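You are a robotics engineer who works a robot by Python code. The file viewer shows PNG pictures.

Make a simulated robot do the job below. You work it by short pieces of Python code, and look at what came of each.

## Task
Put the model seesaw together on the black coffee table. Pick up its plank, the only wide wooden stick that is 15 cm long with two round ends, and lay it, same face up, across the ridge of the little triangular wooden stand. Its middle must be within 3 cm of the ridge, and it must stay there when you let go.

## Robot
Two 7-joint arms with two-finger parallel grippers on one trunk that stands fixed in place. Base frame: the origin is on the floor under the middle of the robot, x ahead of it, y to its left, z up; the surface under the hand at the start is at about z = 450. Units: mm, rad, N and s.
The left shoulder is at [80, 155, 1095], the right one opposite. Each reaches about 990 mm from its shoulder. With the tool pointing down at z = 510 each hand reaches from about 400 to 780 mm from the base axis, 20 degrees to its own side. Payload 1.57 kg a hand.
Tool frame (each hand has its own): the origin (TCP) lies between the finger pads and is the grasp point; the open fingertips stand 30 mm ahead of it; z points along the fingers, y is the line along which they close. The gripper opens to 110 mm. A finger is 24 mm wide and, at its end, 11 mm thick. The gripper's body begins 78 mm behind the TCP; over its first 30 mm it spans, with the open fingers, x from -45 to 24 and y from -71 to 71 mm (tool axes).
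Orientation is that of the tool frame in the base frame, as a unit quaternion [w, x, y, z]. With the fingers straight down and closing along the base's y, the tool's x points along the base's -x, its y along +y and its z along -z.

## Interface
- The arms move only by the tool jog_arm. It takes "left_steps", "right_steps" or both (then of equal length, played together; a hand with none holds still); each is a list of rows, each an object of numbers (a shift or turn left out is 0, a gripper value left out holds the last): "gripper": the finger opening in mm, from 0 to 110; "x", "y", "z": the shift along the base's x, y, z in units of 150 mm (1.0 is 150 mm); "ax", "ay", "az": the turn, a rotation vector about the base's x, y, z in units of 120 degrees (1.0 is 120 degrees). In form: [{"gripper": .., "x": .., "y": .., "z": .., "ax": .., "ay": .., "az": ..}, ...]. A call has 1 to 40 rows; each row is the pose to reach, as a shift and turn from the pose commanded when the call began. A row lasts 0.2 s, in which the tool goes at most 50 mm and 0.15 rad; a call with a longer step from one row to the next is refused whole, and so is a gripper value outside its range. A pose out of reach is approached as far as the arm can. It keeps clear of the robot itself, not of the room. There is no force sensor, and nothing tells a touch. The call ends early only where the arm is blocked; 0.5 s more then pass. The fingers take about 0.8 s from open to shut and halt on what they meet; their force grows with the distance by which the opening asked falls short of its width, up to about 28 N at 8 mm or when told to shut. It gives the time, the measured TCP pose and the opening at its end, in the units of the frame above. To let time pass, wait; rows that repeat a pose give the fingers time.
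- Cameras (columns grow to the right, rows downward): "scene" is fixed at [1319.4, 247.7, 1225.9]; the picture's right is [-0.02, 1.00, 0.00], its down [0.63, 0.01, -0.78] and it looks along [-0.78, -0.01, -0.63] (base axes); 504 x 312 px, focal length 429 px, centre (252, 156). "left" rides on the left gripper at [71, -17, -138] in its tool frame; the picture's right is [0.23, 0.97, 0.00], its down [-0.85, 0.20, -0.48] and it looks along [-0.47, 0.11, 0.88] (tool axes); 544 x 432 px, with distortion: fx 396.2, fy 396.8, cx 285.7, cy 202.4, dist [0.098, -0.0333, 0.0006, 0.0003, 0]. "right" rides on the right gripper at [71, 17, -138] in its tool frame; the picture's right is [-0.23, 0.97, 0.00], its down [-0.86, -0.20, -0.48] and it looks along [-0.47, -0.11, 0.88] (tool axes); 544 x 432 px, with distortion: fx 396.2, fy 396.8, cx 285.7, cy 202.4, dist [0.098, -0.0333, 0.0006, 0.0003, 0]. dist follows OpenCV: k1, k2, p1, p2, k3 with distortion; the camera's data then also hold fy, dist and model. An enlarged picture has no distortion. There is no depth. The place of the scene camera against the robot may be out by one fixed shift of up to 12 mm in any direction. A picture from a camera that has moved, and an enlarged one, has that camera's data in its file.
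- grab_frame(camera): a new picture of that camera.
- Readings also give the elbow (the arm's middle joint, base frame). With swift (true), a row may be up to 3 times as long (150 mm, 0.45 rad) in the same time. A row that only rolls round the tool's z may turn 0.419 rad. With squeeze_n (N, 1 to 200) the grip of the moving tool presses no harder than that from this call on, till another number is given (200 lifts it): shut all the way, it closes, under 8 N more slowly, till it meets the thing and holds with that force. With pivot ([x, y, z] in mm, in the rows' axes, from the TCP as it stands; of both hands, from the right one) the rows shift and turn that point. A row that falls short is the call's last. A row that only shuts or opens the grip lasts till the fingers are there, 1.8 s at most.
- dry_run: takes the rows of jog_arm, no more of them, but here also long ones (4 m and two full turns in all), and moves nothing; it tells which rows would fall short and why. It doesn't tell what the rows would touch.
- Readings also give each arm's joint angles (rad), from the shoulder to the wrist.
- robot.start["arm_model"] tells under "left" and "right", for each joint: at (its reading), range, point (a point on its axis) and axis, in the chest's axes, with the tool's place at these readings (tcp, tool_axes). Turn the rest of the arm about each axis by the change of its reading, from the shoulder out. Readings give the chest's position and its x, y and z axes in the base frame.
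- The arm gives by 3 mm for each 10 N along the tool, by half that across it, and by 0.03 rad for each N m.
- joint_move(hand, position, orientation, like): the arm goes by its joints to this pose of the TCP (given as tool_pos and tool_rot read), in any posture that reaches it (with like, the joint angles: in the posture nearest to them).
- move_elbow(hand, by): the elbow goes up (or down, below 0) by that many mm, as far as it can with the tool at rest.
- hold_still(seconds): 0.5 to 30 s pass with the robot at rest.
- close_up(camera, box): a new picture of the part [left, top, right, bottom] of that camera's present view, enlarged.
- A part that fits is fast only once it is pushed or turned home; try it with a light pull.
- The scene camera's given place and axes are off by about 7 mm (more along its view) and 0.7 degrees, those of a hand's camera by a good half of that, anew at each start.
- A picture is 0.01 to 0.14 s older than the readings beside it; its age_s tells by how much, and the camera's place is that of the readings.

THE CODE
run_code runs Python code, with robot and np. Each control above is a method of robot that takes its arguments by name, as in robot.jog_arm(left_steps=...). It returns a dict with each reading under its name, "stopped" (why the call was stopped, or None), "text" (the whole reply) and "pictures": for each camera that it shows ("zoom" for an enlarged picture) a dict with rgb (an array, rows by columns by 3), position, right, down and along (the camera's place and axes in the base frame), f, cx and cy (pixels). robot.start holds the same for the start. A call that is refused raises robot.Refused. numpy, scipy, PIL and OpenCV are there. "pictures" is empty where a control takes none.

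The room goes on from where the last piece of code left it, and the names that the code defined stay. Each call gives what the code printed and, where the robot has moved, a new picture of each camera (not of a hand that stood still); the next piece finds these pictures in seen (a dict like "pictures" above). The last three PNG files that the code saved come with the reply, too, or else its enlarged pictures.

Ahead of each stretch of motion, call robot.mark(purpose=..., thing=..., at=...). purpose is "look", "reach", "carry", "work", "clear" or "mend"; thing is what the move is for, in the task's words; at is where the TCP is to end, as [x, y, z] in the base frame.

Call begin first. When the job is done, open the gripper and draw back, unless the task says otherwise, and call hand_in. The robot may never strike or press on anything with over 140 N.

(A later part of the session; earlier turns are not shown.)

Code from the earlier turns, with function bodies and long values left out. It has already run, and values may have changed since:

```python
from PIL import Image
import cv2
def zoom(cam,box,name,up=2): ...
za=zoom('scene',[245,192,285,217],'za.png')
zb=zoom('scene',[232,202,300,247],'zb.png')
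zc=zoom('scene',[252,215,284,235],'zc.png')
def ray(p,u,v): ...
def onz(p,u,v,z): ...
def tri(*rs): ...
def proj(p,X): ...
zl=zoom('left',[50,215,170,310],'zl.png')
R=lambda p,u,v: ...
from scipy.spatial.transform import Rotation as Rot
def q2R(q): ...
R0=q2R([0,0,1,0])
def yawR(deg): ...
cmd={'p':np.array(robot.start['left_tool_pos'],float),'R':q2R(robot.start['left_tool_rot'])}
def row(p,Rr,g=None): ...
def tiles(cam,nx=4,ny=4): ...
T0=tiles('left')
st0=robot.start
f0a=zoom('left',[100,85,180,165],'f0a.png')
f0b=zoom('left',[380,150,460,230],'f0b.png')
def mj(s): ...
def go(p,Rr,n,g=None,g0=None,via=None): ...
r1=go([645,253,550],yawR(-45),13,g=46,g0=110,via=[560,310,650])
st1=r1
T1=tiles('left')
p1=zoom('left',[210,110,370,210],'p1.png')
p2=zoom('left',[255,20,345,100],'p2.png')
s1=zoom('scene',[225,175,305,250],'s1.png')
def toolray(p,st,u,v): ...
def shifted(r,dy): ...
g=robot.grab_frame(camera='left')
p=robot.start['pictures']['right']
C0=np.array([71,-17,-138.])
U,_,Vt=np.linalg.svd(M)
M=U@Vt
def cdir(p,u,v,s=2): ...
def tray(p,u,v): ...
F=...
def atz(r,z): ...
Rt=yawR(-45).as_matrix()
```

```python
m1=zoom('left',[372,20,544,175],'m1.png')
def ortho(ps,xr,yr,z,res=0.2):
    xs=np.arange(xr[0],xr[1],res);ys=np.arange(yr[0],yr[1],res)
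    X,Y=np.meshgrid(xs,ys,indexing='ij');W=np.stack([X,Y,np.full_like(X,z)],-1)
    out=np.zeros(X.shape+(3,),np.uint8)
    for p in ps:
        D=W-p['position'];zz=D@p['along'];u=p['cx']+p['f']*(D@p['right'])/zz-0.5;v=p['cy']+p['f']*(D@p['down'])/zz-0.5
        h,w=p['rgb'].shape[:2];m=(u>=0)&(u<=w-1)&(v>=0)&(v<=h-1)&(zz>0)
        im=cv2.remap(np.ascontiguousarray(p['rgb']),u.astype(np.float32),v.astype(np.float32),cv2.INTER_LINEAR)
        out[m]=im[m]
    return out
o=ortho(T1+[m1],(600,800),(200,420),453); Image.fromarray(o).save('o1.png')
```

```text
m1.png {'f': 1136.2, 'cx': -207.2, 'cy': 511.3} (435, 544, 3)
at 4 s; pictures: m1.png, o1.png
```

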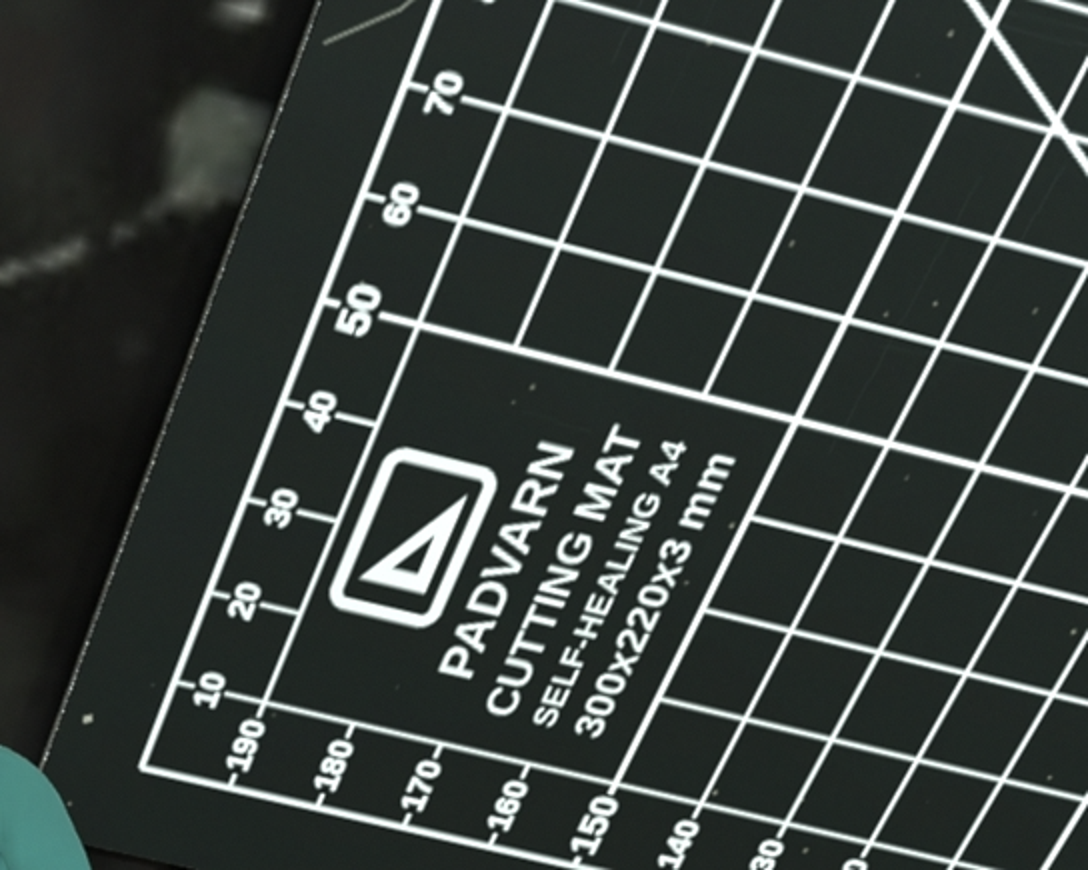

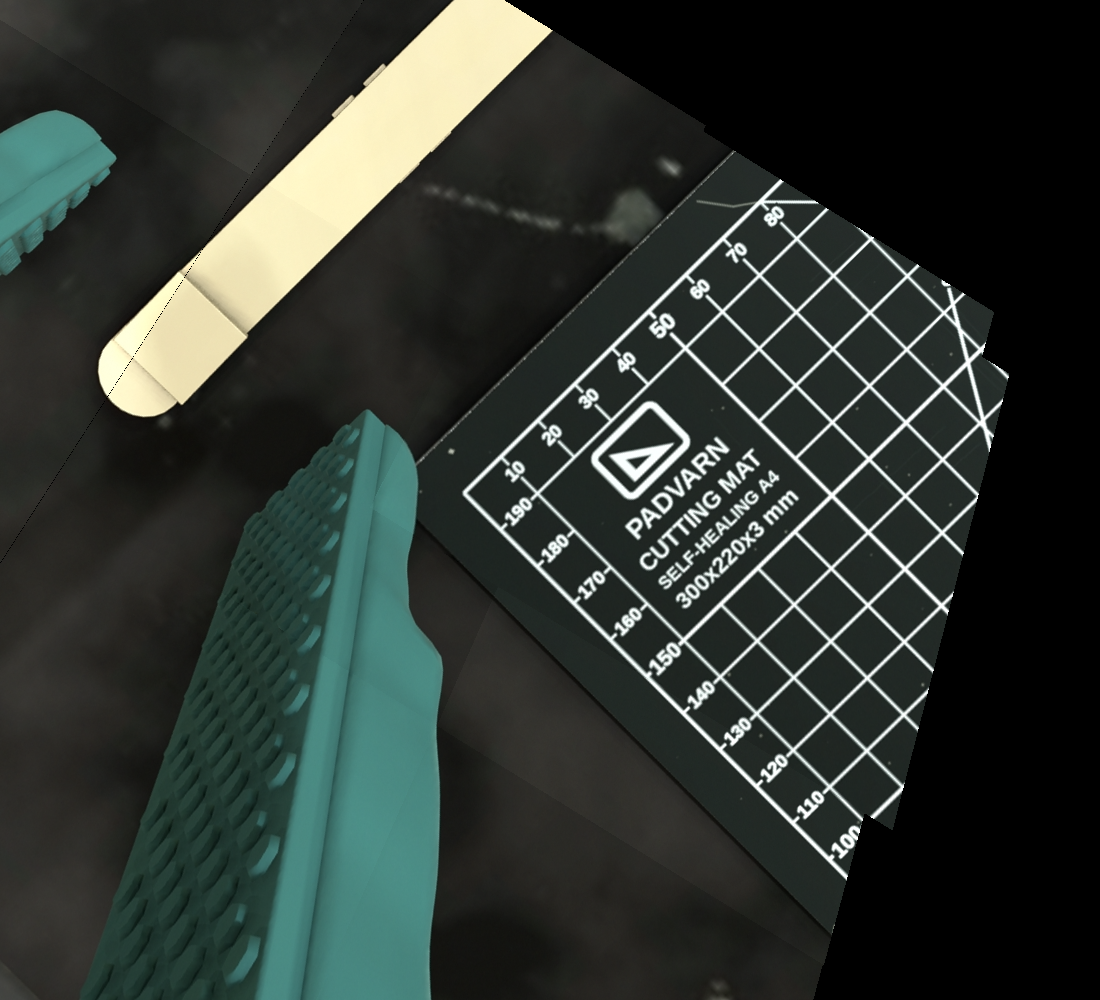

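```python
from scipy import ndimage as ndi
from scipy.optimize import least_squares
# mat coords: a (labels 10..80), b (200 - label)
def gridfit(ps,H,cands,res=0.1,half=3.5):
    # H maps mat (a,b)->world point (approx). returns list of (a,b,camdir)
    out=[]
    t=np.arange(-half,half+1e-6,res)
    for a,b in cands:
        A,B=np.meshgrid(a+t,b+t,indexing='ij'); W=H(A,B)
        for p in ps:
            D=W-p['position'];zz=D@p['along'];u=p['cx']+p['f']*(D@p['right'])/zz-0.5;v=p['cy']+p['f']*(D@p['down'])/zz-0.5
            h,w=p['rgb'].shape[:2]
            if u.min()<0 or v.min()<0 or u.max()>w-1 or v.max()>h-1: continue
            im=cv2.remap(p['rgb'].mean(2).astype(np.float32),u.astype(np.float32),v.astype(np.float32),cv2.INTER_LINEAR)
            pa=np.median(im,1);pb=np.median(im,0);cs=[]
            for pr in(pa,pb):
                pr=pr-np.median(pr)
                if pr.max()<50:break
                wv=np.clip(pr-pr.max()*0.3,0,None); c=(wv*t).sum()/wv.sum()
                if np.sqrt((wv*(t-c)**2).sum()/wv.sum())>0.6: break
                cs.append(c)
            if len(cs)<2: continue
            X=H(np.array(a+cs[0]),np.array(b+cs[1]));D=X-p['position']
            out.append((a,b,(D@p['right'])/(D@p['along']),(D@p['down'])/(D@p['along'])));break
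    return np.array(out)
def homo(pairs,z):
    Hm,_=cv2.findHomography(np.array([p[0] for p in pairs],float),np.array([p[1] for p in pairs],float))
    def H(A,B):
        w=Hm[2,0]*A+Hm[2,1]*B+Hm[2,2]
        return np.stack([(Hm[0,0]*A+Hm[0,1]*B+Hm[0,2])/w,(Hm[1,0]*A+Hm[1,1]*B+Hm[1,2])/w,np.full_like(w,z)],-1)
    return H
pairs=[((0,0),(143,768)),((50,10),(417,325)),((50,50),(797,420)),((10,50),(616,785)),((70,10),(508,110)),((70,60),(995,239)),((20,70),(832,741))]
H1=homo([(a,onz(m1,u/2,v/2,453)[:2]) for a,(u,v) in pairs],453)
G1=gridfit([m1]+T1,H1,[(a,b) for a in range(10,100,10) for b in range(10,110,10)])
def pnp(G):
    O=np.c_[G[:,1],G[:,0],np.zeros(len(G))]
    ok,rv,tv=cv2.solvePnP(O,np.ascontiguousarray(G[:,2:4]),np.eye(3),None)
    e=cv2.projectPoints(O,rv,tv,np.eye(3),None)[0][:,0]-G[:,2:4]
    return cv2.Rodrigues(rv)[0],tv[:,0],np.abs(e).max()*np.linalg.norm(tv),e.std()*np.linalg.norm(tv)
Rm,tm,emax,es=pnp(G1);print(len(G1),emax,es)
n=M@Rm[:,2]; n=n*np.sign(n[2]); o=C0+M@tm
print('mat normal in nominal tool',n*1000,'origin',o)
print('base down in tool',q2R(st1['left_tool_rot']).inv().apply([0,0,-1])*1000)
for f in ([16.84,-26.7,19.42],[16.15,21.3,20.9]): print('finger above mat top',(o-f)@n)
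def onpl(r,h): # h above mat top
    return r[0]+r[1]*(((o-r[0])@n-h)/(r[1]@n))
for k,(p,u,v,h) in dict(a4=(p1,405,342,1.8),a3=(p1,605,380,1.8),a2=(p1,563,561,1.8),a1=(p1,367,524,1.8),end=(p1,440,627,.2),gL=(p2,412,454,-1.4),gR=(p2,772,543,-1.4),eL0=(p2,527,0,.2),eR0=(p2,914,0,.2),eL1=(p2,327,868,.2),eR1=(p2,681,868,.2),c1=(p2,438,304,-1.4),c2=(p2,411,421,-1.4),c3=(p2,396,484,-1.4),c4=(p2,370,597,-1.4)).items():
    print(k,onpl(tray(p,u,v),h))
```

```text
50 0.018890750434133224 0.007692582923029026
mat normal in nominal tool [ 14.46   1.92 999.89] origin [-5.41 62.03 88.29]
base down in tool [  1.22   8.15 999.97]
finger above mat top 68.71111272517452
finger above mat top 67.14897704078551
a4 [-13.4   -7.07  86.74]
a3 [-12.84  10.91  86.7 ]
a2 [-30.98  11.48  86.96]
a1 [-31.44  -6.77  87.  ]
end [-41.02   2.1   88.72]
gL [34.96 -7.08 89.24]
gR [34.91 11.16 89.2 ]
eL0 [56.02 -6.6  87.33]
eR0 [60.09 10.82 87.24]
eL1 [14.65 -6.71 87.93]
eR1 [18.75 10.76 87.84]
c1 [41.97 -7.45 89.14]
c2 [36.45 -7.48 89.22]
c3 [33.41 -7.51 89.26]
c4 [27.87 -7.54 89.34]
at 4 s; pictures: none, as the robot has not moved
```

```python
TS=[robot.close_up(camera='scene',box=[x,y,x+84,y+52])['pictures']['zoom'] for x in (262,310,350) for y in (182,220,258)]
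o2=ortho(TS,(480,900),(260,640),453,0.4); Image.fromarray(o2).save('o2.png')
o3=ortho(T0,(450,650),(400,600),453,0.2); Image.fromarray(o3).save('o3.png')
```

```text
at 4 s; pictures: o2.png, o3.png
```

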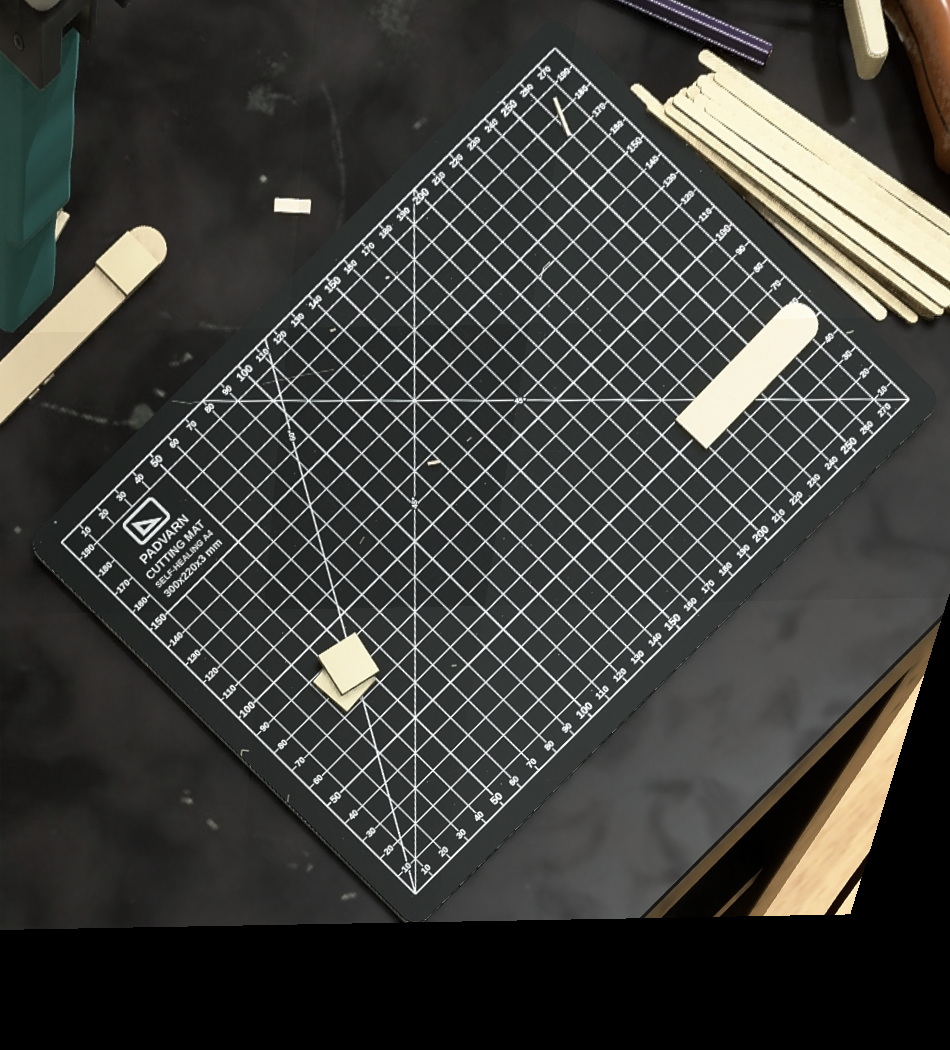

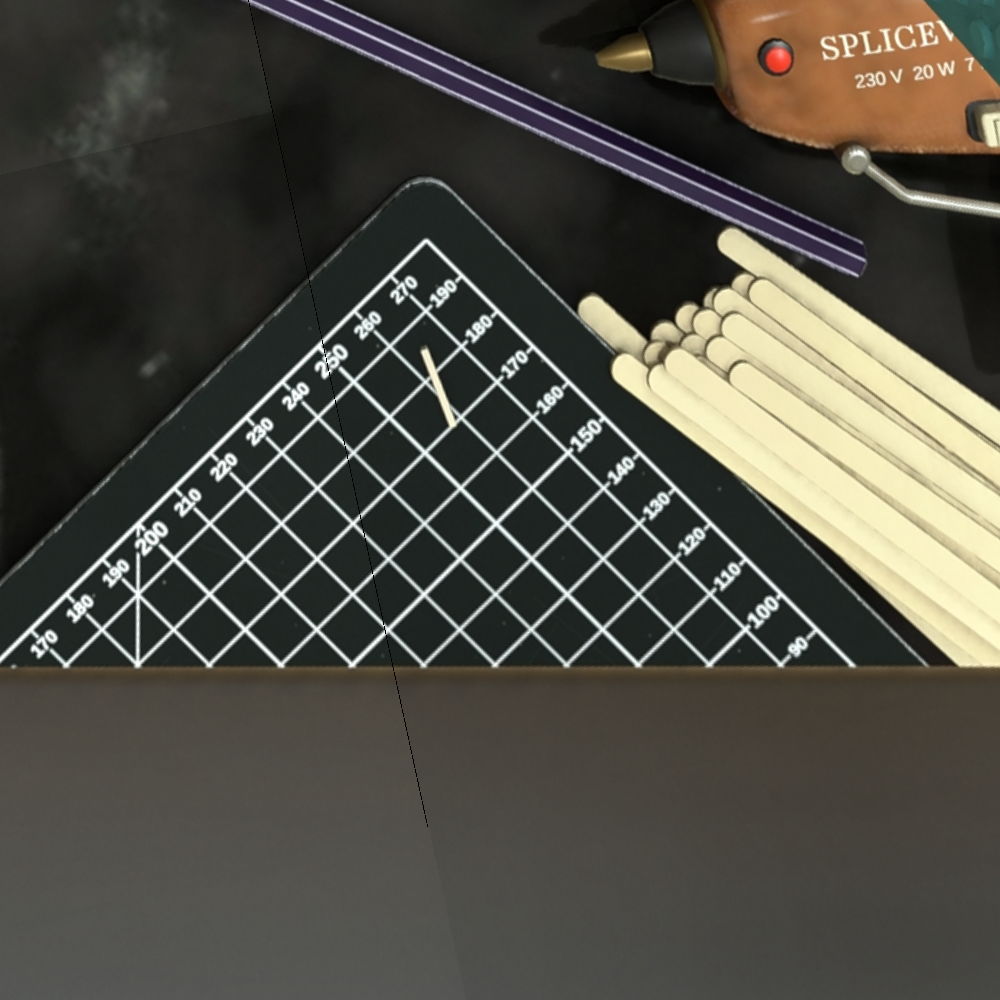

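```python
w2=lambda u,v:(480+v*.4,260+u*.4)
HS=homo([((0,0),w2(61,541)),((280,0),w2(555,47)),((280,200),w2(909,399)),((0,200),w2(416,893))],453)
GS=gridfit(TS,HS,[(a,b) for a in range(10,280,10) for b in range(10,200,10)])
w3=lambda u,v:(450+v*.2,400+u*.2)
H0=homo([((280,0),w3(426,240)),((200,0),w3(143,524)),((280,100),w3(782,594)),((250,50),w3(497,523))],453)
G0=gridfit(T0,H0,[(a,b) for a in range(170,280,10) for b in range(10,130,10)])
def camfrommat(G):
    Rm,tm,emax,es=pnp(G)
    O=np.c_[G[:,1],G[:,0],np.zeros(len(G))];Xc=O@Rm.T+tm;e=np.linalg.norm(Xc[:,:2]/Xc[:,2:]-G[:,2:4],axis=1)*Xc[:,2]
    G=G[e<max(3*np.median(e),0.03)]
    Rm,tm,emax,es=pnp(G);print(len(G),round(emax,3),round(es,3))
    return -Rm.T@tm,Rm.T   # camera position and axes in mat frame (x=b,y=a,z=up)
CS=camfrommat(GS);C1=camfrommat(G1);CL0=camfrommat(G0)
print(CS[0],C1[0],CL0[0])
def mray(C,p,u,v,s=2): return C[0],C[1]@cdir(p,u,v,s)
pts={'b3':[(CS,za,716,352),(CL0,zl,472,370)],'b4':[(CS,za,634,460),(CL0,zl,391,461)],'r2':[(CS,za,565,151),(CL0,zl,260,384)],'sb4':[(CS,zb,742,85),(CL0,zl,665,484)],
'a4':[(CS,zb,277,425),(C1,p1,405,342)],'a3':[(CS,zb,353,484),(C1,p1,605,380)],'a2':[(CS,zb,275,543),(C1,p1,563,561)],'a1':[(CS,zb,200,487),(C1,p1,367,524)],
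'cl':[(CS,zc,533,378),(C1,p2,762,575)],'cl2':[(CS,zc,610,320),(C1,p2,810,399)]}
for k,v in pts.items(): print(k,tri(*[mray(*a) for a in v]))
for nm,C,p in(('S',CS,za),('1',C1,p1),('0',CL0,zl)):
    Rb=np.c_[p['right'],p['down'],p['along']];Q=Rb@C[1].T
    print(nm,'mat->base rotvec',Rot.from_matrix(Q).as_rotvec()*1000,'origin',p['position']-Q@C[0])
```

```text
468 0.042 0.011
50 0.019 0.008
49 0.042 0.012
[ 416.26 -468.37  772.42] [-78.84  79.43 225.31] [-211.01  397.6   345.5 ]
b3 (array([-91.82,  96.74,  -1.88]), [0.01, 0.01])
b4 (array([-87.06,  79.65,  -1.4 ]), [0.23, 0.23])
r2 (array([-109.23,   92.11,   17.26]), [0.1, 0.1])
sb4 (array([-68.48, 106.8 ,   1.  ]), [0.18, 0.18])
a4 (array([-68.94,  -8.31,   1.28]), [0.13, 0.13])
a3 (array([-50.94,  -7.86,   0.96]), [0.06, 0.06])
a2 (array([-50.52, -26.05,   1.29]), [0.16, 0.16])
a1 (array([-68.53, -26.61,   0.74]), [0.17, 0.17])
cl (array([-51.06,  38.48,  -1.7 ]), [0.04, 0.04])
cl2 (array([-51.05,  46.99,  -1.75]), [0.07, 0.07])
S mat->base rotvec [  0.04  -2.89 786.82] origin [695.79 284.52 451.9 ]
1 mat->base rotvec [ 11.16   9.3  781.96] origin [694.39 292.69 461.6 ]
0 mat->base rotvec [  1.96  15.2  782.42] origin [691.91 285.63 456.08]
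at 4 s; pictures: none, as the robot has not moved
```

```python
fing=[(f0a,667,247,-55),(p1,151,207,-23.05),(f0b,495,189,55),(p1,910,378,23.05)]
def toolfromcam(p):
    Rb=np.c_[p['right'],p['down'],p['along']];Rt=Rot.from_matrix(Rb@M.T);return p['position']-Rt.apply(C0),Rt
views=[(CL0,[(np.array(st0['left_tool_pos']),q2R(st0['left_tool_rot'])),toolfromcam(zl)]),(C1,[(np.array(st1['left_tool_pos']),q2R(st1['left_tool_rot'])),toolfromcam(p1)])]
def unpack(x):
    return C0+x[:3],Rot.from_rotvec(x[3:6]/1000).as_matrix()@M,x[6:9],Rot.from_euler('z',x[9]/1000).as_matrix()
def toolpose(C,x):
    c,Mc,o,Q=unpack(x);Rt=Q@C[1]@Mc.T;return o+Q@C[0]-Rt@c,Rot.from_matrix(Rt)
def res(x):
    c,Mc,o,Q=unpack(x);r=[]
    for C,rd in views:
        t,Rt=toolpose(C,x)
        for p_,R_ in rd: r+=list((t-p_)/0.7)+list((Rt*R_.inv()).as_rotvec()/0.003)
    for p,u,v,y in fing:
        X=np.array([x[10],y+np.sign(y)*x[11],x[12]]);r+=list(np.cross(X-c,Mc@cdir(p,u,v))/0.1)
    r+=[(x[10]-11.7)/.3,(x[12]-29.7)/.3]
    return np.array(r)
s=least_squares(res,np.r_[np.zeros(6),694,286,452,783,12,1,30]);X=s.x;print(X,s.cost)
for C,rd in views:
    t,Rt=toolpose(C,X);print(t,(Rt*R0.inv()).as_rotvec(degrees=True),[(a,(b*R0.inv()).as_rotvec(degrees=True)) for a,b in rd])
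c,Mc,o,Q=unpack(X)
m2b=lambda v:o+Q@np.array(v)
print('plank mid',m2b([-59.9,40,-0.3]),'ridge r2',m2b([-109.23,92.11,17.26]))
T,_=tri(mray(CS,s1,406,222),mray(C1,p1,151,207));print(T,_);t,Rt=toolpose(C1,X);print(Rt.inv().apply(m2b(T)-t))
def onm(r,z): return r[0]+r[1]*(z-r[0][2])/r[1][2]
for k,(C,p,u,v,z) in dict(r1=(CS,za,478,260,17.26),r2=(CS,za,565,151,17.26),b1=(CS,za,296,318,-1.7),b2=(CS,za,382,212,-1.7),b3=(CS,za,716,352,-1.7),b4=(CS,za,634,460,-1.7),gL=(C1,p2,412,454,-1.7),gR=(C1,p2,772,543,-1.7),eL0=(C1,p2,527,0,-.3),eR0=(C1,p2,914,0,-.3),eL1=(C1,p2,327,868,-.3),eR1=(C1,p2,681,868,-.3),eLa=(C1,p1,410,336,-.3),eRa=(C1,p1,602,374,-.3)).items():
    print(k,onm(mray(C,p,u,v),z),m2b(onm(mray(C,p,u,v),z)))
```

```text
[ -2.81   1.81  10.49  -4.84 -13.65  -4.59 700.42 290.57 451.74 787.46
  11.65   0.86  29.7 ] 4.435848438389164
[337.7  436.84 669.58] [-0.02  0.12  0.06] [(array([336.9, 436.3, 669.7]), array([0.11, 0.11, 0.  ])), (array([337.59, 437.32, 669.  ]), array([0.03, 0.17, 0.03]))]
[646.95 252.63 549.5 ] [ -0.38   0.11 -44.97] [(array([647.8, 252.2, 549.2]), array([ -0.47,   0.12, -45.03])), (array([647.01, 253.11, 550.27]), array([ -0.35,   0.09, -45.01]))]
plank mid [629.81 276.35 451.44] ridge r2 [558.08 278.17 469.  ]
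[-88.66  22.6   67.69] [0.06, 0.06]
[ 11.48 -23.86  30.22]
r1 [-104.42   75.     17.26] [573.6  269.51 469.  ]
r2 [-109.13   92.15   17.26] [558.12 278.27 469.  ]
b1 [-124.49   69.62   -1.7 ] [563.25 251.49 450.04]
b2 [-129.14   86.5    -1.7 ] [548.01 260.1  450.04]
b3 [-91.69  96.61  -1.7 ] [567.26 293.77 450.04]
b4 [-87.04  79.95  -1.7 ] [582.35 285.32 450.04]
gL [-69.22  40.08  -1.7 ] [623.18 269.81 450.04]
gR [-50.96  40.1   -1.7 ] [636.05 282.76 450.04]
eL0 [-68.8   61.18  -0.3 ] [608.52 285.   451.44]
eR0 [-51.35  65.32  -0.3 ] [617.9  300.28 451.44]
eL1 [-68.77  19.71  -0.3 ] [637.92 255.75 451.44]
eR1 [-51.28  23.88  -0.3 ] [647.32 271.08 451.44]
eLa [-68.66  -8.35  -0.3 ] [657.89 236.03 451.44]
eRa [-51.23  -7.89  -0.3 ] [669.86 248.7  451.44]
at 4 s; pictures: none, as the robot has not moved
```

```python
robot.mark(purpose='reach',thing='plank',at=[647.3,258.7,479.2])
r2=go([645.6,259.0,486],yawR(-44.9),6,g=34,g0=46)
def locate(guess_r,nx=None):
    # pose of the left camera in the mat frame from the grid
    T=tiles('left',3,3);t,Rt=toolfromcam(T[0])
    c,Mc,o,Q=unpack(X)
    Cg=(Q.T@(t+Rt.apply(c)-o),Q.T@Rt.as_matrix()@Mc)
    ps=[dict(p,position=Cg[0],right=Cg[1][:,0],down=Cg[1][:,1],along=Cg[1][:,2]) for p in T]
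    G=gridfit(ps,lambda A,B:np.stack([B,A,np.zeros_like(A)],-1).astype(float),[(a,b) for a in range(10,280,10) for b in range(10,200,10)])
    return T,Cg,G
T2,Cg2,G2=locate(r2);print(len(G2))
if len(G2)>8:
    C2=camfrommat(G2);t,Rt=toolpose(C2,X);print(t,(Rt*R0.inv()).as_rotvec(degrees=True))
q1=zoom('left',[215,0,375,200],'q1.png')
s2=zoom('scene',[235,200,295,250],'s2.png')
```

```text
time: 5.9
left_tool_pos: [645.2, 258.7, 485.4]
left_tool_rot: [0.002, 0.383, 0.924, -0.002]
left_gripper_width: 34.0
left_joint angles: [0.288, 1.599, 0.019, 1.07, -0.391, 0.452, -0.724]
left_elbow: [455.4, 254.6, 1030.1]
right_tool_pos: [571.0, 57.3, 655.7]
right_tool_rot: [-0.001, 0.0, 1.0, -0.001]
right_gripper_width: 109.9
right_joint angles: [-0.482, 1.236, -0.176, 1.625, 0.052, 0.347, 0.367]
right_elbow: [422.8, -2.1, 1214.3]
left joints allow a turn about the tool's z of: [2.618, -4.538]
chest position: [83.9, 0.9, 1095.0]
chest axes: [[1.0, 0.0, -0.0041], [0.0, 1.0, -0.001], [0.0041, 0.001, 1.0]]
14
14 0.022 0.01
[645.28 259.22 486.09] [ -0.16  -0.15 -44.91]
q1.png {'f': 882.3, 'cx': 251.5, 'cy': 440.5} (435, 544, 3)
s2.png {'f': 2674.5, 'cx': 170.9, 'cy': -274.6} (312, 504, 3)
at 6 s; pictures: scene, left, q1.png, s2.png
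```

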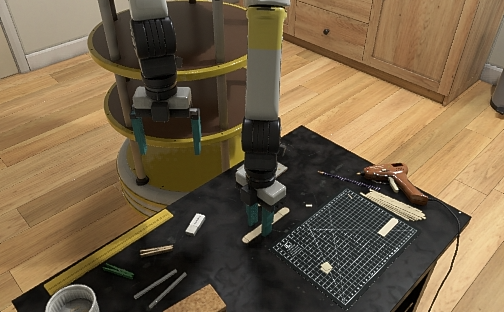

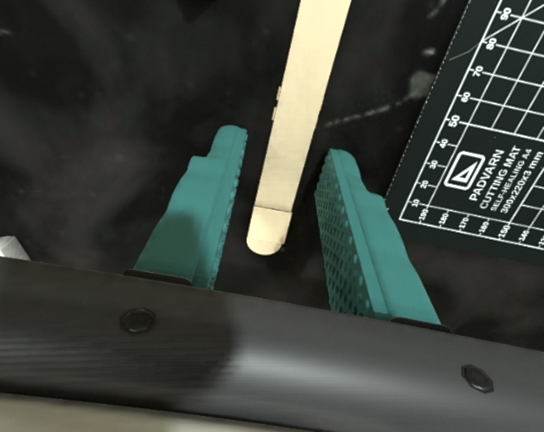

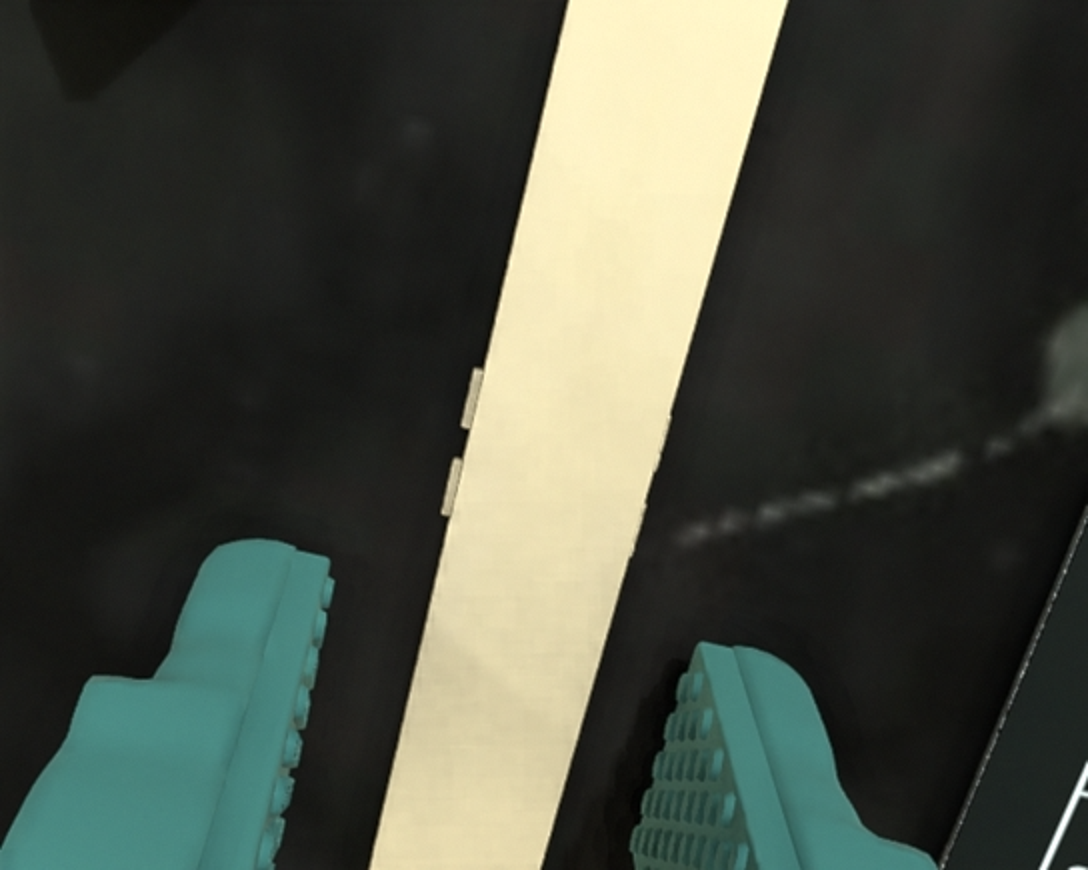

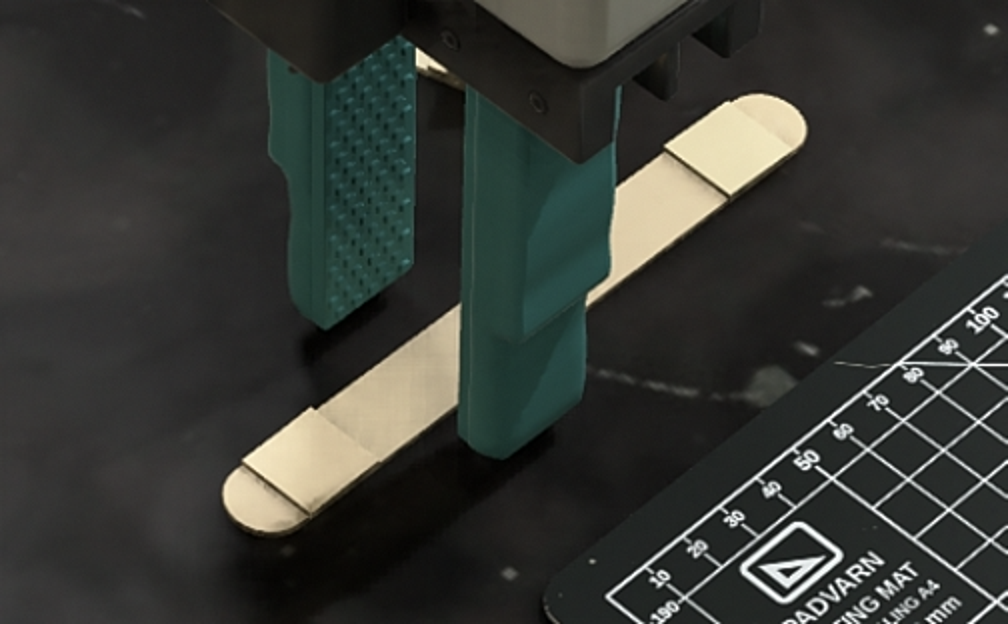

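```python
print(tri(mray(CS,s2,413,263),mray(C2,q1,329,557)))
t,Rt=toolpose(C2,X)
for k,(u,v,z) in dict(gL=(461,443,-1.7),gR=(652,487,-1.7),eL0=(569,0,-.3),eR0=(788,0,-.3),eL1=(371,868,-.3),eR1=(542,868,-.3)).items():
    P_=onm(mray(C2,q1,u,v),z);print(k,P_,Rt.inv().apply(m2b(P_)-t))
```

```text
(array([-79.2 ,  28.65,   4.71]), [0.09, 0.09])
gL [-69.31  40.13  -1.7 ] [23.3  -8.14 35.98]
gR [-50.83  40.22  -1.7 ] [23.4  10.33 35.95]
eL0 [-68.8  78.4  -0.3] [61.56 -7.66 34.45]
eR0 [-51.28  82.56  -0.3 ] [65.73  9.86 34.41]
eL1 [-68.67  -5.6   -0.3 ] [-22.43  -7.48  34.74]
eR1 [-51.18  -1.44  -0.3 ] [-18.26  10.    34.7 ]
at 6 s; pictures: none, as the robot has not moved
```

```python
tgt=np.array([647.3,258.9,478.8]);Rr=cmd['R']
rows=[row(cmd['p']+(tgt-cmd['p'])*s,Rr,g) for s,g in((0.5,30),(0.9,27),(1,25))]+[row(tgt,Rr,0)]
r3=robot.jog_arm(left_steps=rows,squeeze_n=9);cmd['p']=tgt;print(r3['text'])
T3,Cg3,G3=locate(r3);print(len(G3))
if len(G3)>8:
    C3=camfrommat(G3);t,Rt=toolpose(C3,X);print(t,(Rt*R0.inv()).as_rotvec(degrees=True))
q3=zoom('left',[215,0,375,200],'q3.png')
s3=zoom('scene',[235,200,295,250],'s3.png')
```

```text
time: 7.8
left_tool_pos: [647.8, 258.5, 479.3]
left_tool_rot: [-0.001, 0.381, 0.924, -0.002]
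left_gripper_width: 16.8
left_joint angles: [0.29, 1.623, 0.023, 1.026, -0.389, 0.476, -0.73]
left_elbow: [452.6, 256.5, 1022.4]
right_tool_pos: [571.0, 57.3, 655.7]
right_tool_rot: [-0.001, 0.0, 1.0, -0.001]
right_gripper_width: 109.9
right_joint angles: [-0.48, 1.236, -0.176, 1.625, 0.052, 0.349, 0.367]
right_elbow: [422.8, -2.1, 1214.3]
left joints allow a turn about the tool's z of: [2.618, -4.538]
chest position: [83.8, 0.9, 1095.0]
chest axes: [[1.0, 0.0, -0.0041], [0.0, 1.0, -0.001], [0.0041, 0.001, 1.0]]
12
12 0.023 0.011
[647.71 258.88 479.44] [ -0.23   0.16 -44.87]
q3.png {'f': 882.3, 'cx': 251.5, 'cy': 440.5} (435, 544, 3)
s3.png {'f': 2674.5, 'cx': 170.9, 'cy': -274.6} (312, 504, 3)
at 8 s; pictures: scene, left, q3.png, s3.png
```

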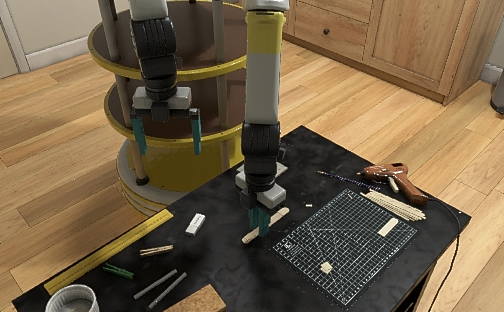

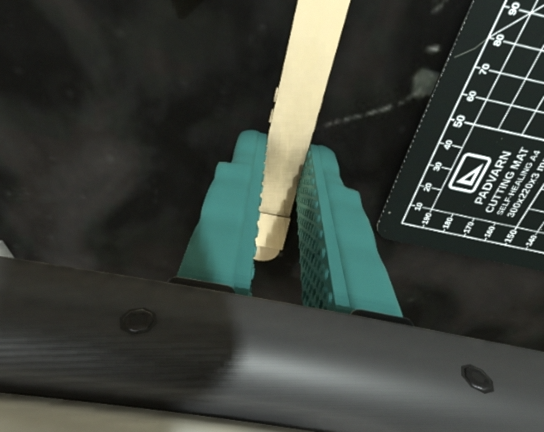

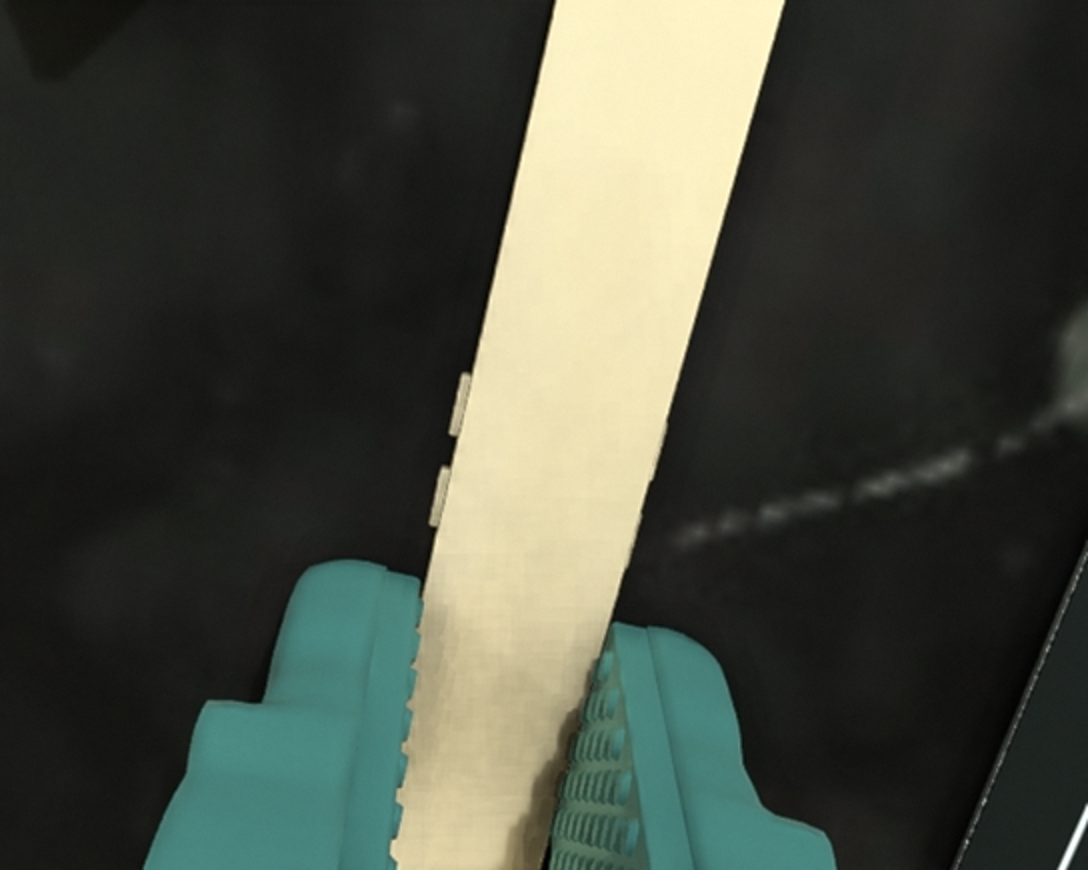

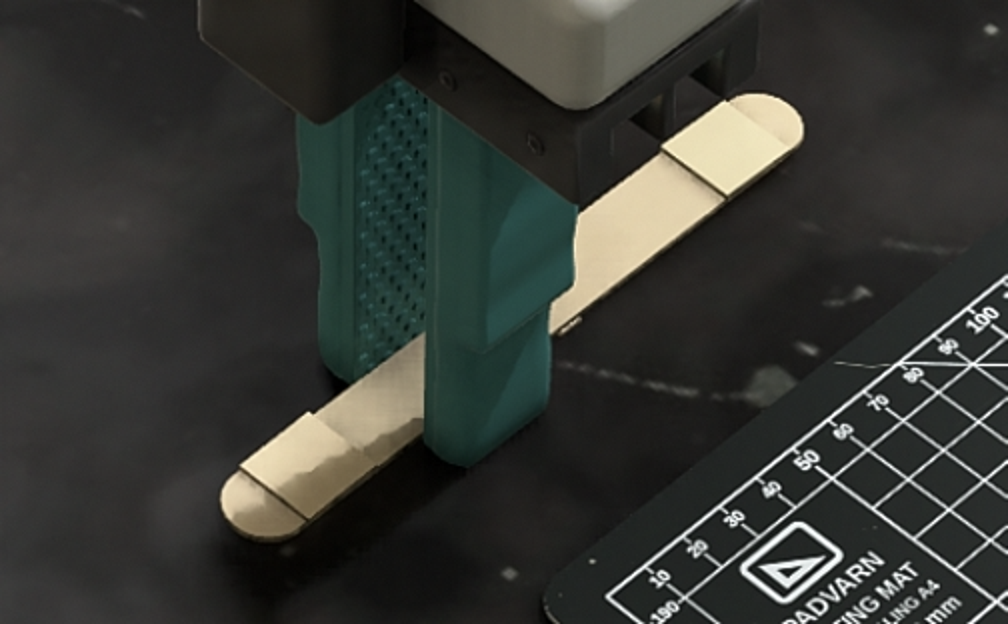

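```python
robot.mark(purpose='carry',thing='plank',at=[553.6,252.3,498.5])
p0=cmd['p'].copy();rows=[]
path=[(0,3,0),(0,11,0),(0.01,22,0.02),(0.04,32,0.05),(0.08,38,0.09),(0.11,40,0.12)]
end=np.array([553.6,252.3]);
for s,dz,sr in path:
    p=np.r_[p0[:2]+(end-p0[:2])*s,p0[2]+dz];Rr=yawR(-44.9+(-119.6+44.9)*sr);rows.append(row(p,Rr))
r4=robot.jog_arm(left_steps=rows);cmd['p']=p;cmd['R']=Rr;print(r4['text'])
T4,Cg4,G4=locate(r4);print(len(G4))
if len(G4)>8:
    C4=camfrommat(G4);t,Rt=toolpose(C4,X);print(t,(Rt*R0.inv()).as_rotvec(degrees=True),cmd['p'])
q4=zoom('left',[215,0,375,200],'q4.png')
s4=zoom('scene',[230,183,300,240],'s4.png')
```

```text
time: 9.4
left_tool_pos: [635.8, 257.9, 520.9]
left_tool_rot: [0.001, 0.452, 0.892, -0.003]
left_gripper_width: 16.8
left_joint angles: [0.29, 1.491, 0.03, 1.218, -0.449, 0.422, -0.819]
left_elbow: [460.5, 262.3, 1072.1]
right_tool_pos: [571.0, 57.3, 655.7]
right_tool_rot: [-0.001, 0.0, 1.0, -0.001]
right_gripper_width: 109.9
right_joint angles: [-0.48, 1.236, -0.176, 1.625, 0.052, 0.349, 0.367]
right_elbow: [422.8, -2.1, 1214.3]
left joints allow a turn about the tool's z of: [2.618, -3.665]
chest position: [83.9, 0.9, 1095.0]
chest axes: [[1.0, 0.0, -0.0041], [0.0, 1.0, -0.001], [0.0041, 0.001, 1.0]]
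21
21 0.027 0.011
[637.01 258.14 521.02] [ -0.28  -0.01 -53.78] [636.99 258.17 518.8 ]
q4.png {'f': 882.3, 'cx': 251.5, 'cy': 440.5} (435, 544, 3)
s4.png {'f': 2346.1, 'cx': 180.8, 'cy': -147.8} (312, 504, 3)
at 9 s; pictures: scene, left, q4.png, s4.png
```

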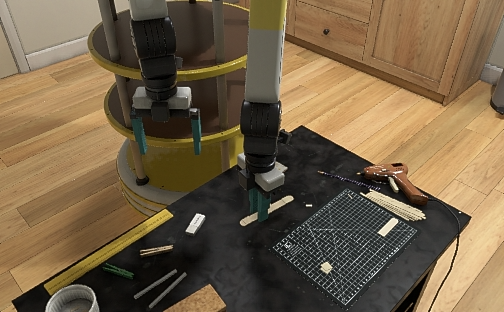

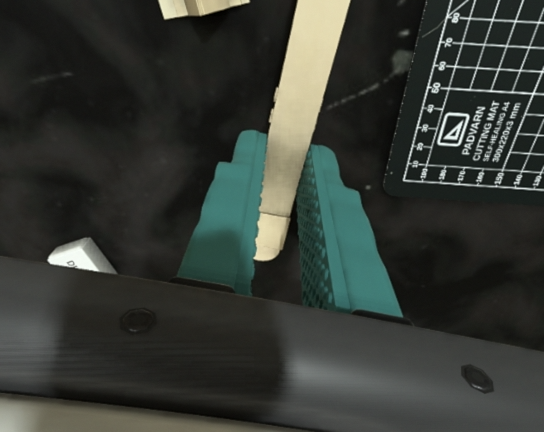

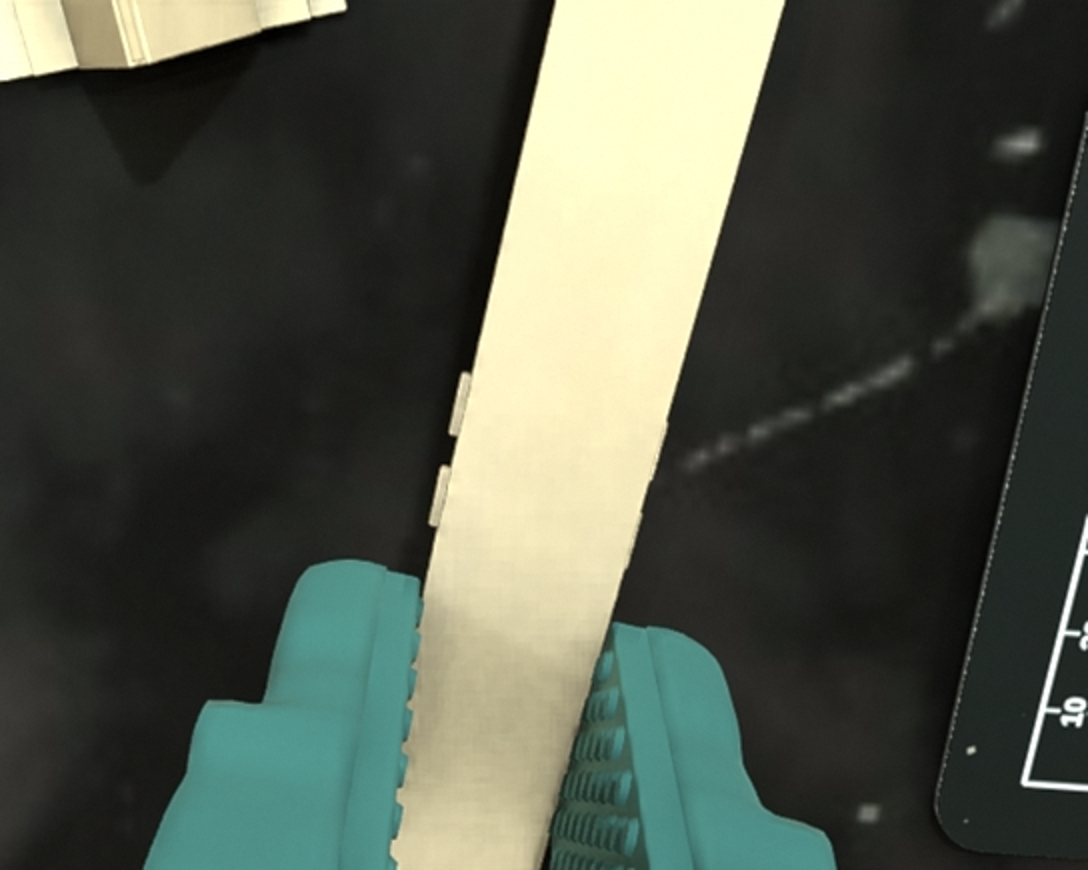

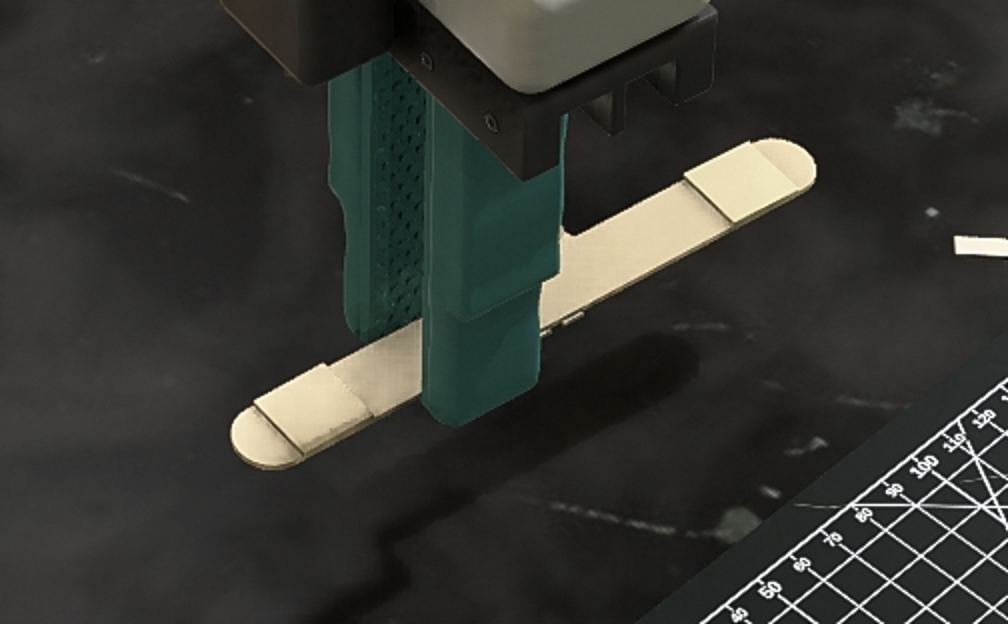

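```python
t,Rt=toolpose(C4,X);b2t=lambda P_:Rt.inv().apply(m2b(P_)-t)
P_,e=tri(mray(CS,s4,583,312),mray(C4,q4,668,421));print('cleat far corner',b2t(P_),e)
P_,e=tri(mray(CS,s4,562,323),mray(C4,q4,654,478));print('cleat gap corner',b2t(P_),e)
c,Mc,o,Q=unpack(X)
def ttool(p,u,v,z): return atz((c,Mc@cdir(p,u,v)),z)
for k,(u,v,z) in dict(gL=(448,451,29.4),gR=(648,497,29.4),eL0=(554,0,28),eR0=(785,0,28),eL1=(425,590,28),eR1=(614,620,28)).items(): print(k,ttool(q4,u,v,z))
for k,(u,v) in dict(b1=(683,180),b2=(733,222),a1=(254,404),a2=(303,454),a4=(326,363)).items():
    print(k,b2t(onm(mray(CS,s4,u,v),t[2]-26.6-o[2])))
q4b=zoom('left',[160,0,250,50],'q4b.png')
q4c=zoom('left',[250,70,335,145],'q4c.png')
```

```text
cleat far corner [31.23  8.96 29.25] [0.13, 0.13]
cleat gap corner [25.8   9.03 29.35] [0.33, 0.33]
gL [24.13 -9.4  29.4 ]
gR [24.21  9.21 29.4 ]
eL0 [61.55 -9.11 28.  ]
eR0 [65.78  8.64 28.  ]
eL1 [11.35 -8.71 28.  ]
eR1 [12.55  9.09 28.  ]
b1 [71.53 -8.14 26.47]
b2 [72.43  8.31 26.4 ]
a1 [-42.65  -7.71  26.73]
a2 [-42.16   9.62  26.66]
a4 [-23.74  -8.57  26.69]
q4b.png {'f': 2442.0, 'cx': 759.2, 'cy': 1286.4} (435, 544, 3)
q4c.png {'f': 2336.0, 'cx': 232.0, 'cy': 772.0} (435, 544, 3)
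at 9 s; pictures: q4b.png, q4c.png
```

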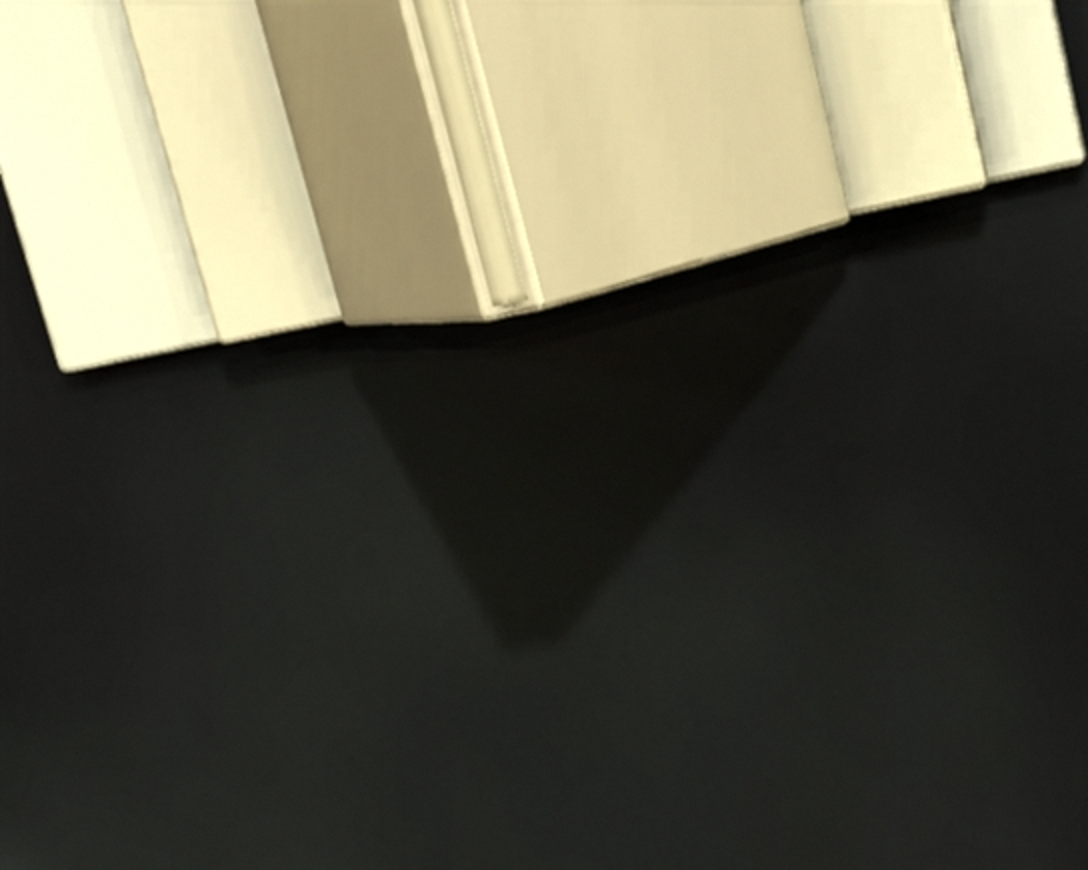

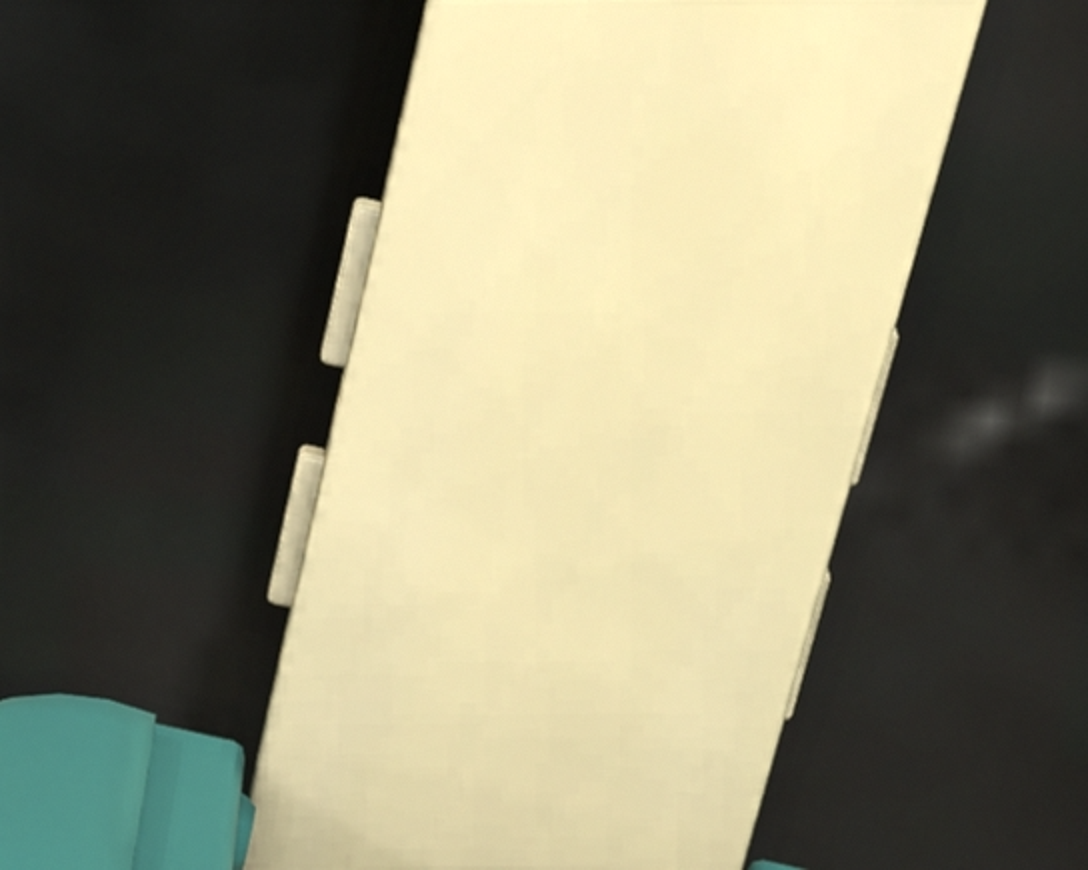

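```python
for k,a,b in (('rL',(468,256),(482,317)),('rR',(485,264),(541,305)),('b1',(296,318),(62,372)),('b4',(634,460),(1085,160))):
    P_,e=tri(mray(CS,za,*a),mray(C4,q4b,*b));print(k,P_,m2b(P_),e)
A_=[m2b(onm(mray(C4,q4b,u,v),17.2)) for u,v in((482,317),(541,305),(400,0),(467,0))];print(A_)
for u,v in ((321,360),(301,448),(857,483),(830,573),(355,199),(268,600)): print(ttool(q4c,u,v,29.3))
d=(A_[2]+A_[3]-A_[0]-A_[1])/2;print(np.degrees(np.arctan2(d[1],d[0])))
b1=m2b(onm(mray(C4,q4b,62,372),-1.7));b4=m2b(onm(mray(C4,q4b,1085,160),-1.7));print(b1,b4,np.degrees(np.arctan2(*(b4-b1)[1::-1])))
```

```text
rL [-105.39   74.52   17.48] [573.26 268.48 469.22] [0.04, 0.04]
rR [-103.46   75.01   17.39] [574.27 270.2  469.13] [0.01, 0.01]
b1 [-124.58   69.57   -1.67] [563.22 251.39 450.07] [0.1, 0.1]
b4 [-86.88  79.67  -1.36] [582.67 285.23 450.38] [0.08, 0.08]
[array([573.23, 268.38, 468.94]), array([574.25, 270.15, 468.94]), array([564.98, 273.19, 468.94]), array([566.39, 274.85, 468.94])]
[25.69 -9.66 29.3 ]
[22.6  -9.66 29.3 ]
[25.81  9.08 29.3 ]
[22.55  9.03 29.3 ]
[31.19 -9.72 29.3 ]
[17.13 -9.63 29.3 ]
149.49037207986234
[563.18 251.29 450.04] [582.65 285.12 450.04] 60.084502200030244
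at 9 s; pictures: none, as the robot has not moved
```

```python
p0=cmd['p'].copy();y0=-44.9+(-119.6+44.9)*0.12;rows=[];n=13
end=np.array([554.2,252.7,505.0])
for i in range(1,n+1):
    s=mj(min(1,i/(n-1)));sz=mj(np.clip((i-7)/(n-7),0,1))
    p=np.r_[p0[:2]+(end[:2]-p0[:2])*s,p0[2]+(end[2]-p0[2])*sz];Rr=yawR(y0+(-120.1-y0)*s);rows.append(row(p,Rr))
r5=robot.jog_arm(left_steps=rows);cmd['p']=p;cmd['R']=Rr;print(r5['text'])
T5,Cg5,G5=locate(r5);print(len(G5))
if len(G5)>8:
    C5=camfrommat(G5);t,Rt=toolpose(C5,X);print(t,(Rt*R0.inv()).as_rotvec(degrees=True),cmd['p'])
q5=zoom('left',[250,70,335,145],'q5.png')
s5=zoom('scene',[245,188,285,216],'s5.png')
s5b=zoom('scene',[222,170,302,225],'s5b.png')
```

```text
time: 12.3
left_tool_pos: [553.6, 251.9, 506.3]
left_tool_rot: [0.001, 0.867, 0.498, -0.003]
left_gripper_width: 16.8
left_joint angles: [0.332, 1.445, 0.033, 1.513, -0.949, 0.225, -1.494]
left_elbow: [452.7, 275.9, 1085.8]
right_tool_pos: [570.9, 57.5, 655.7]
right_tool_rot: [-0.001, -0.001, 1.0, -0.001]
right_gripper_width: 109.9
right_joint angles: [-0.48, 1.236, -0.176, 1.625, 0.052, 0.349, 0.367]
right_elbow: [422.8, -2.1, 1214.3]
left joints allow a turn about the tool's z of: [1.745, -5.061]
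chest position: [83.7, 1.0, 1095.1]
chest axes: [[1.0, 0.0, -0.0039], [0.0, 1.0, -0.0011], [0.0039, 0.0011, 1.0]]
0
q5.png {'f': 2336.0, 'cx': 232.0, 'cy': 772.0} (435, 544, 3)
s5.png {'f': 4775.9, 'cx': 107.1, 'cy': -356.6} (312, 504, 3)
s5b.png {'f': 2431.4, 'cx': 195.3, 'cy': -79.4} (312, 504, 3)
at 12 s; pictures: scene, left, q5.png, s5.png, s5b.png
```

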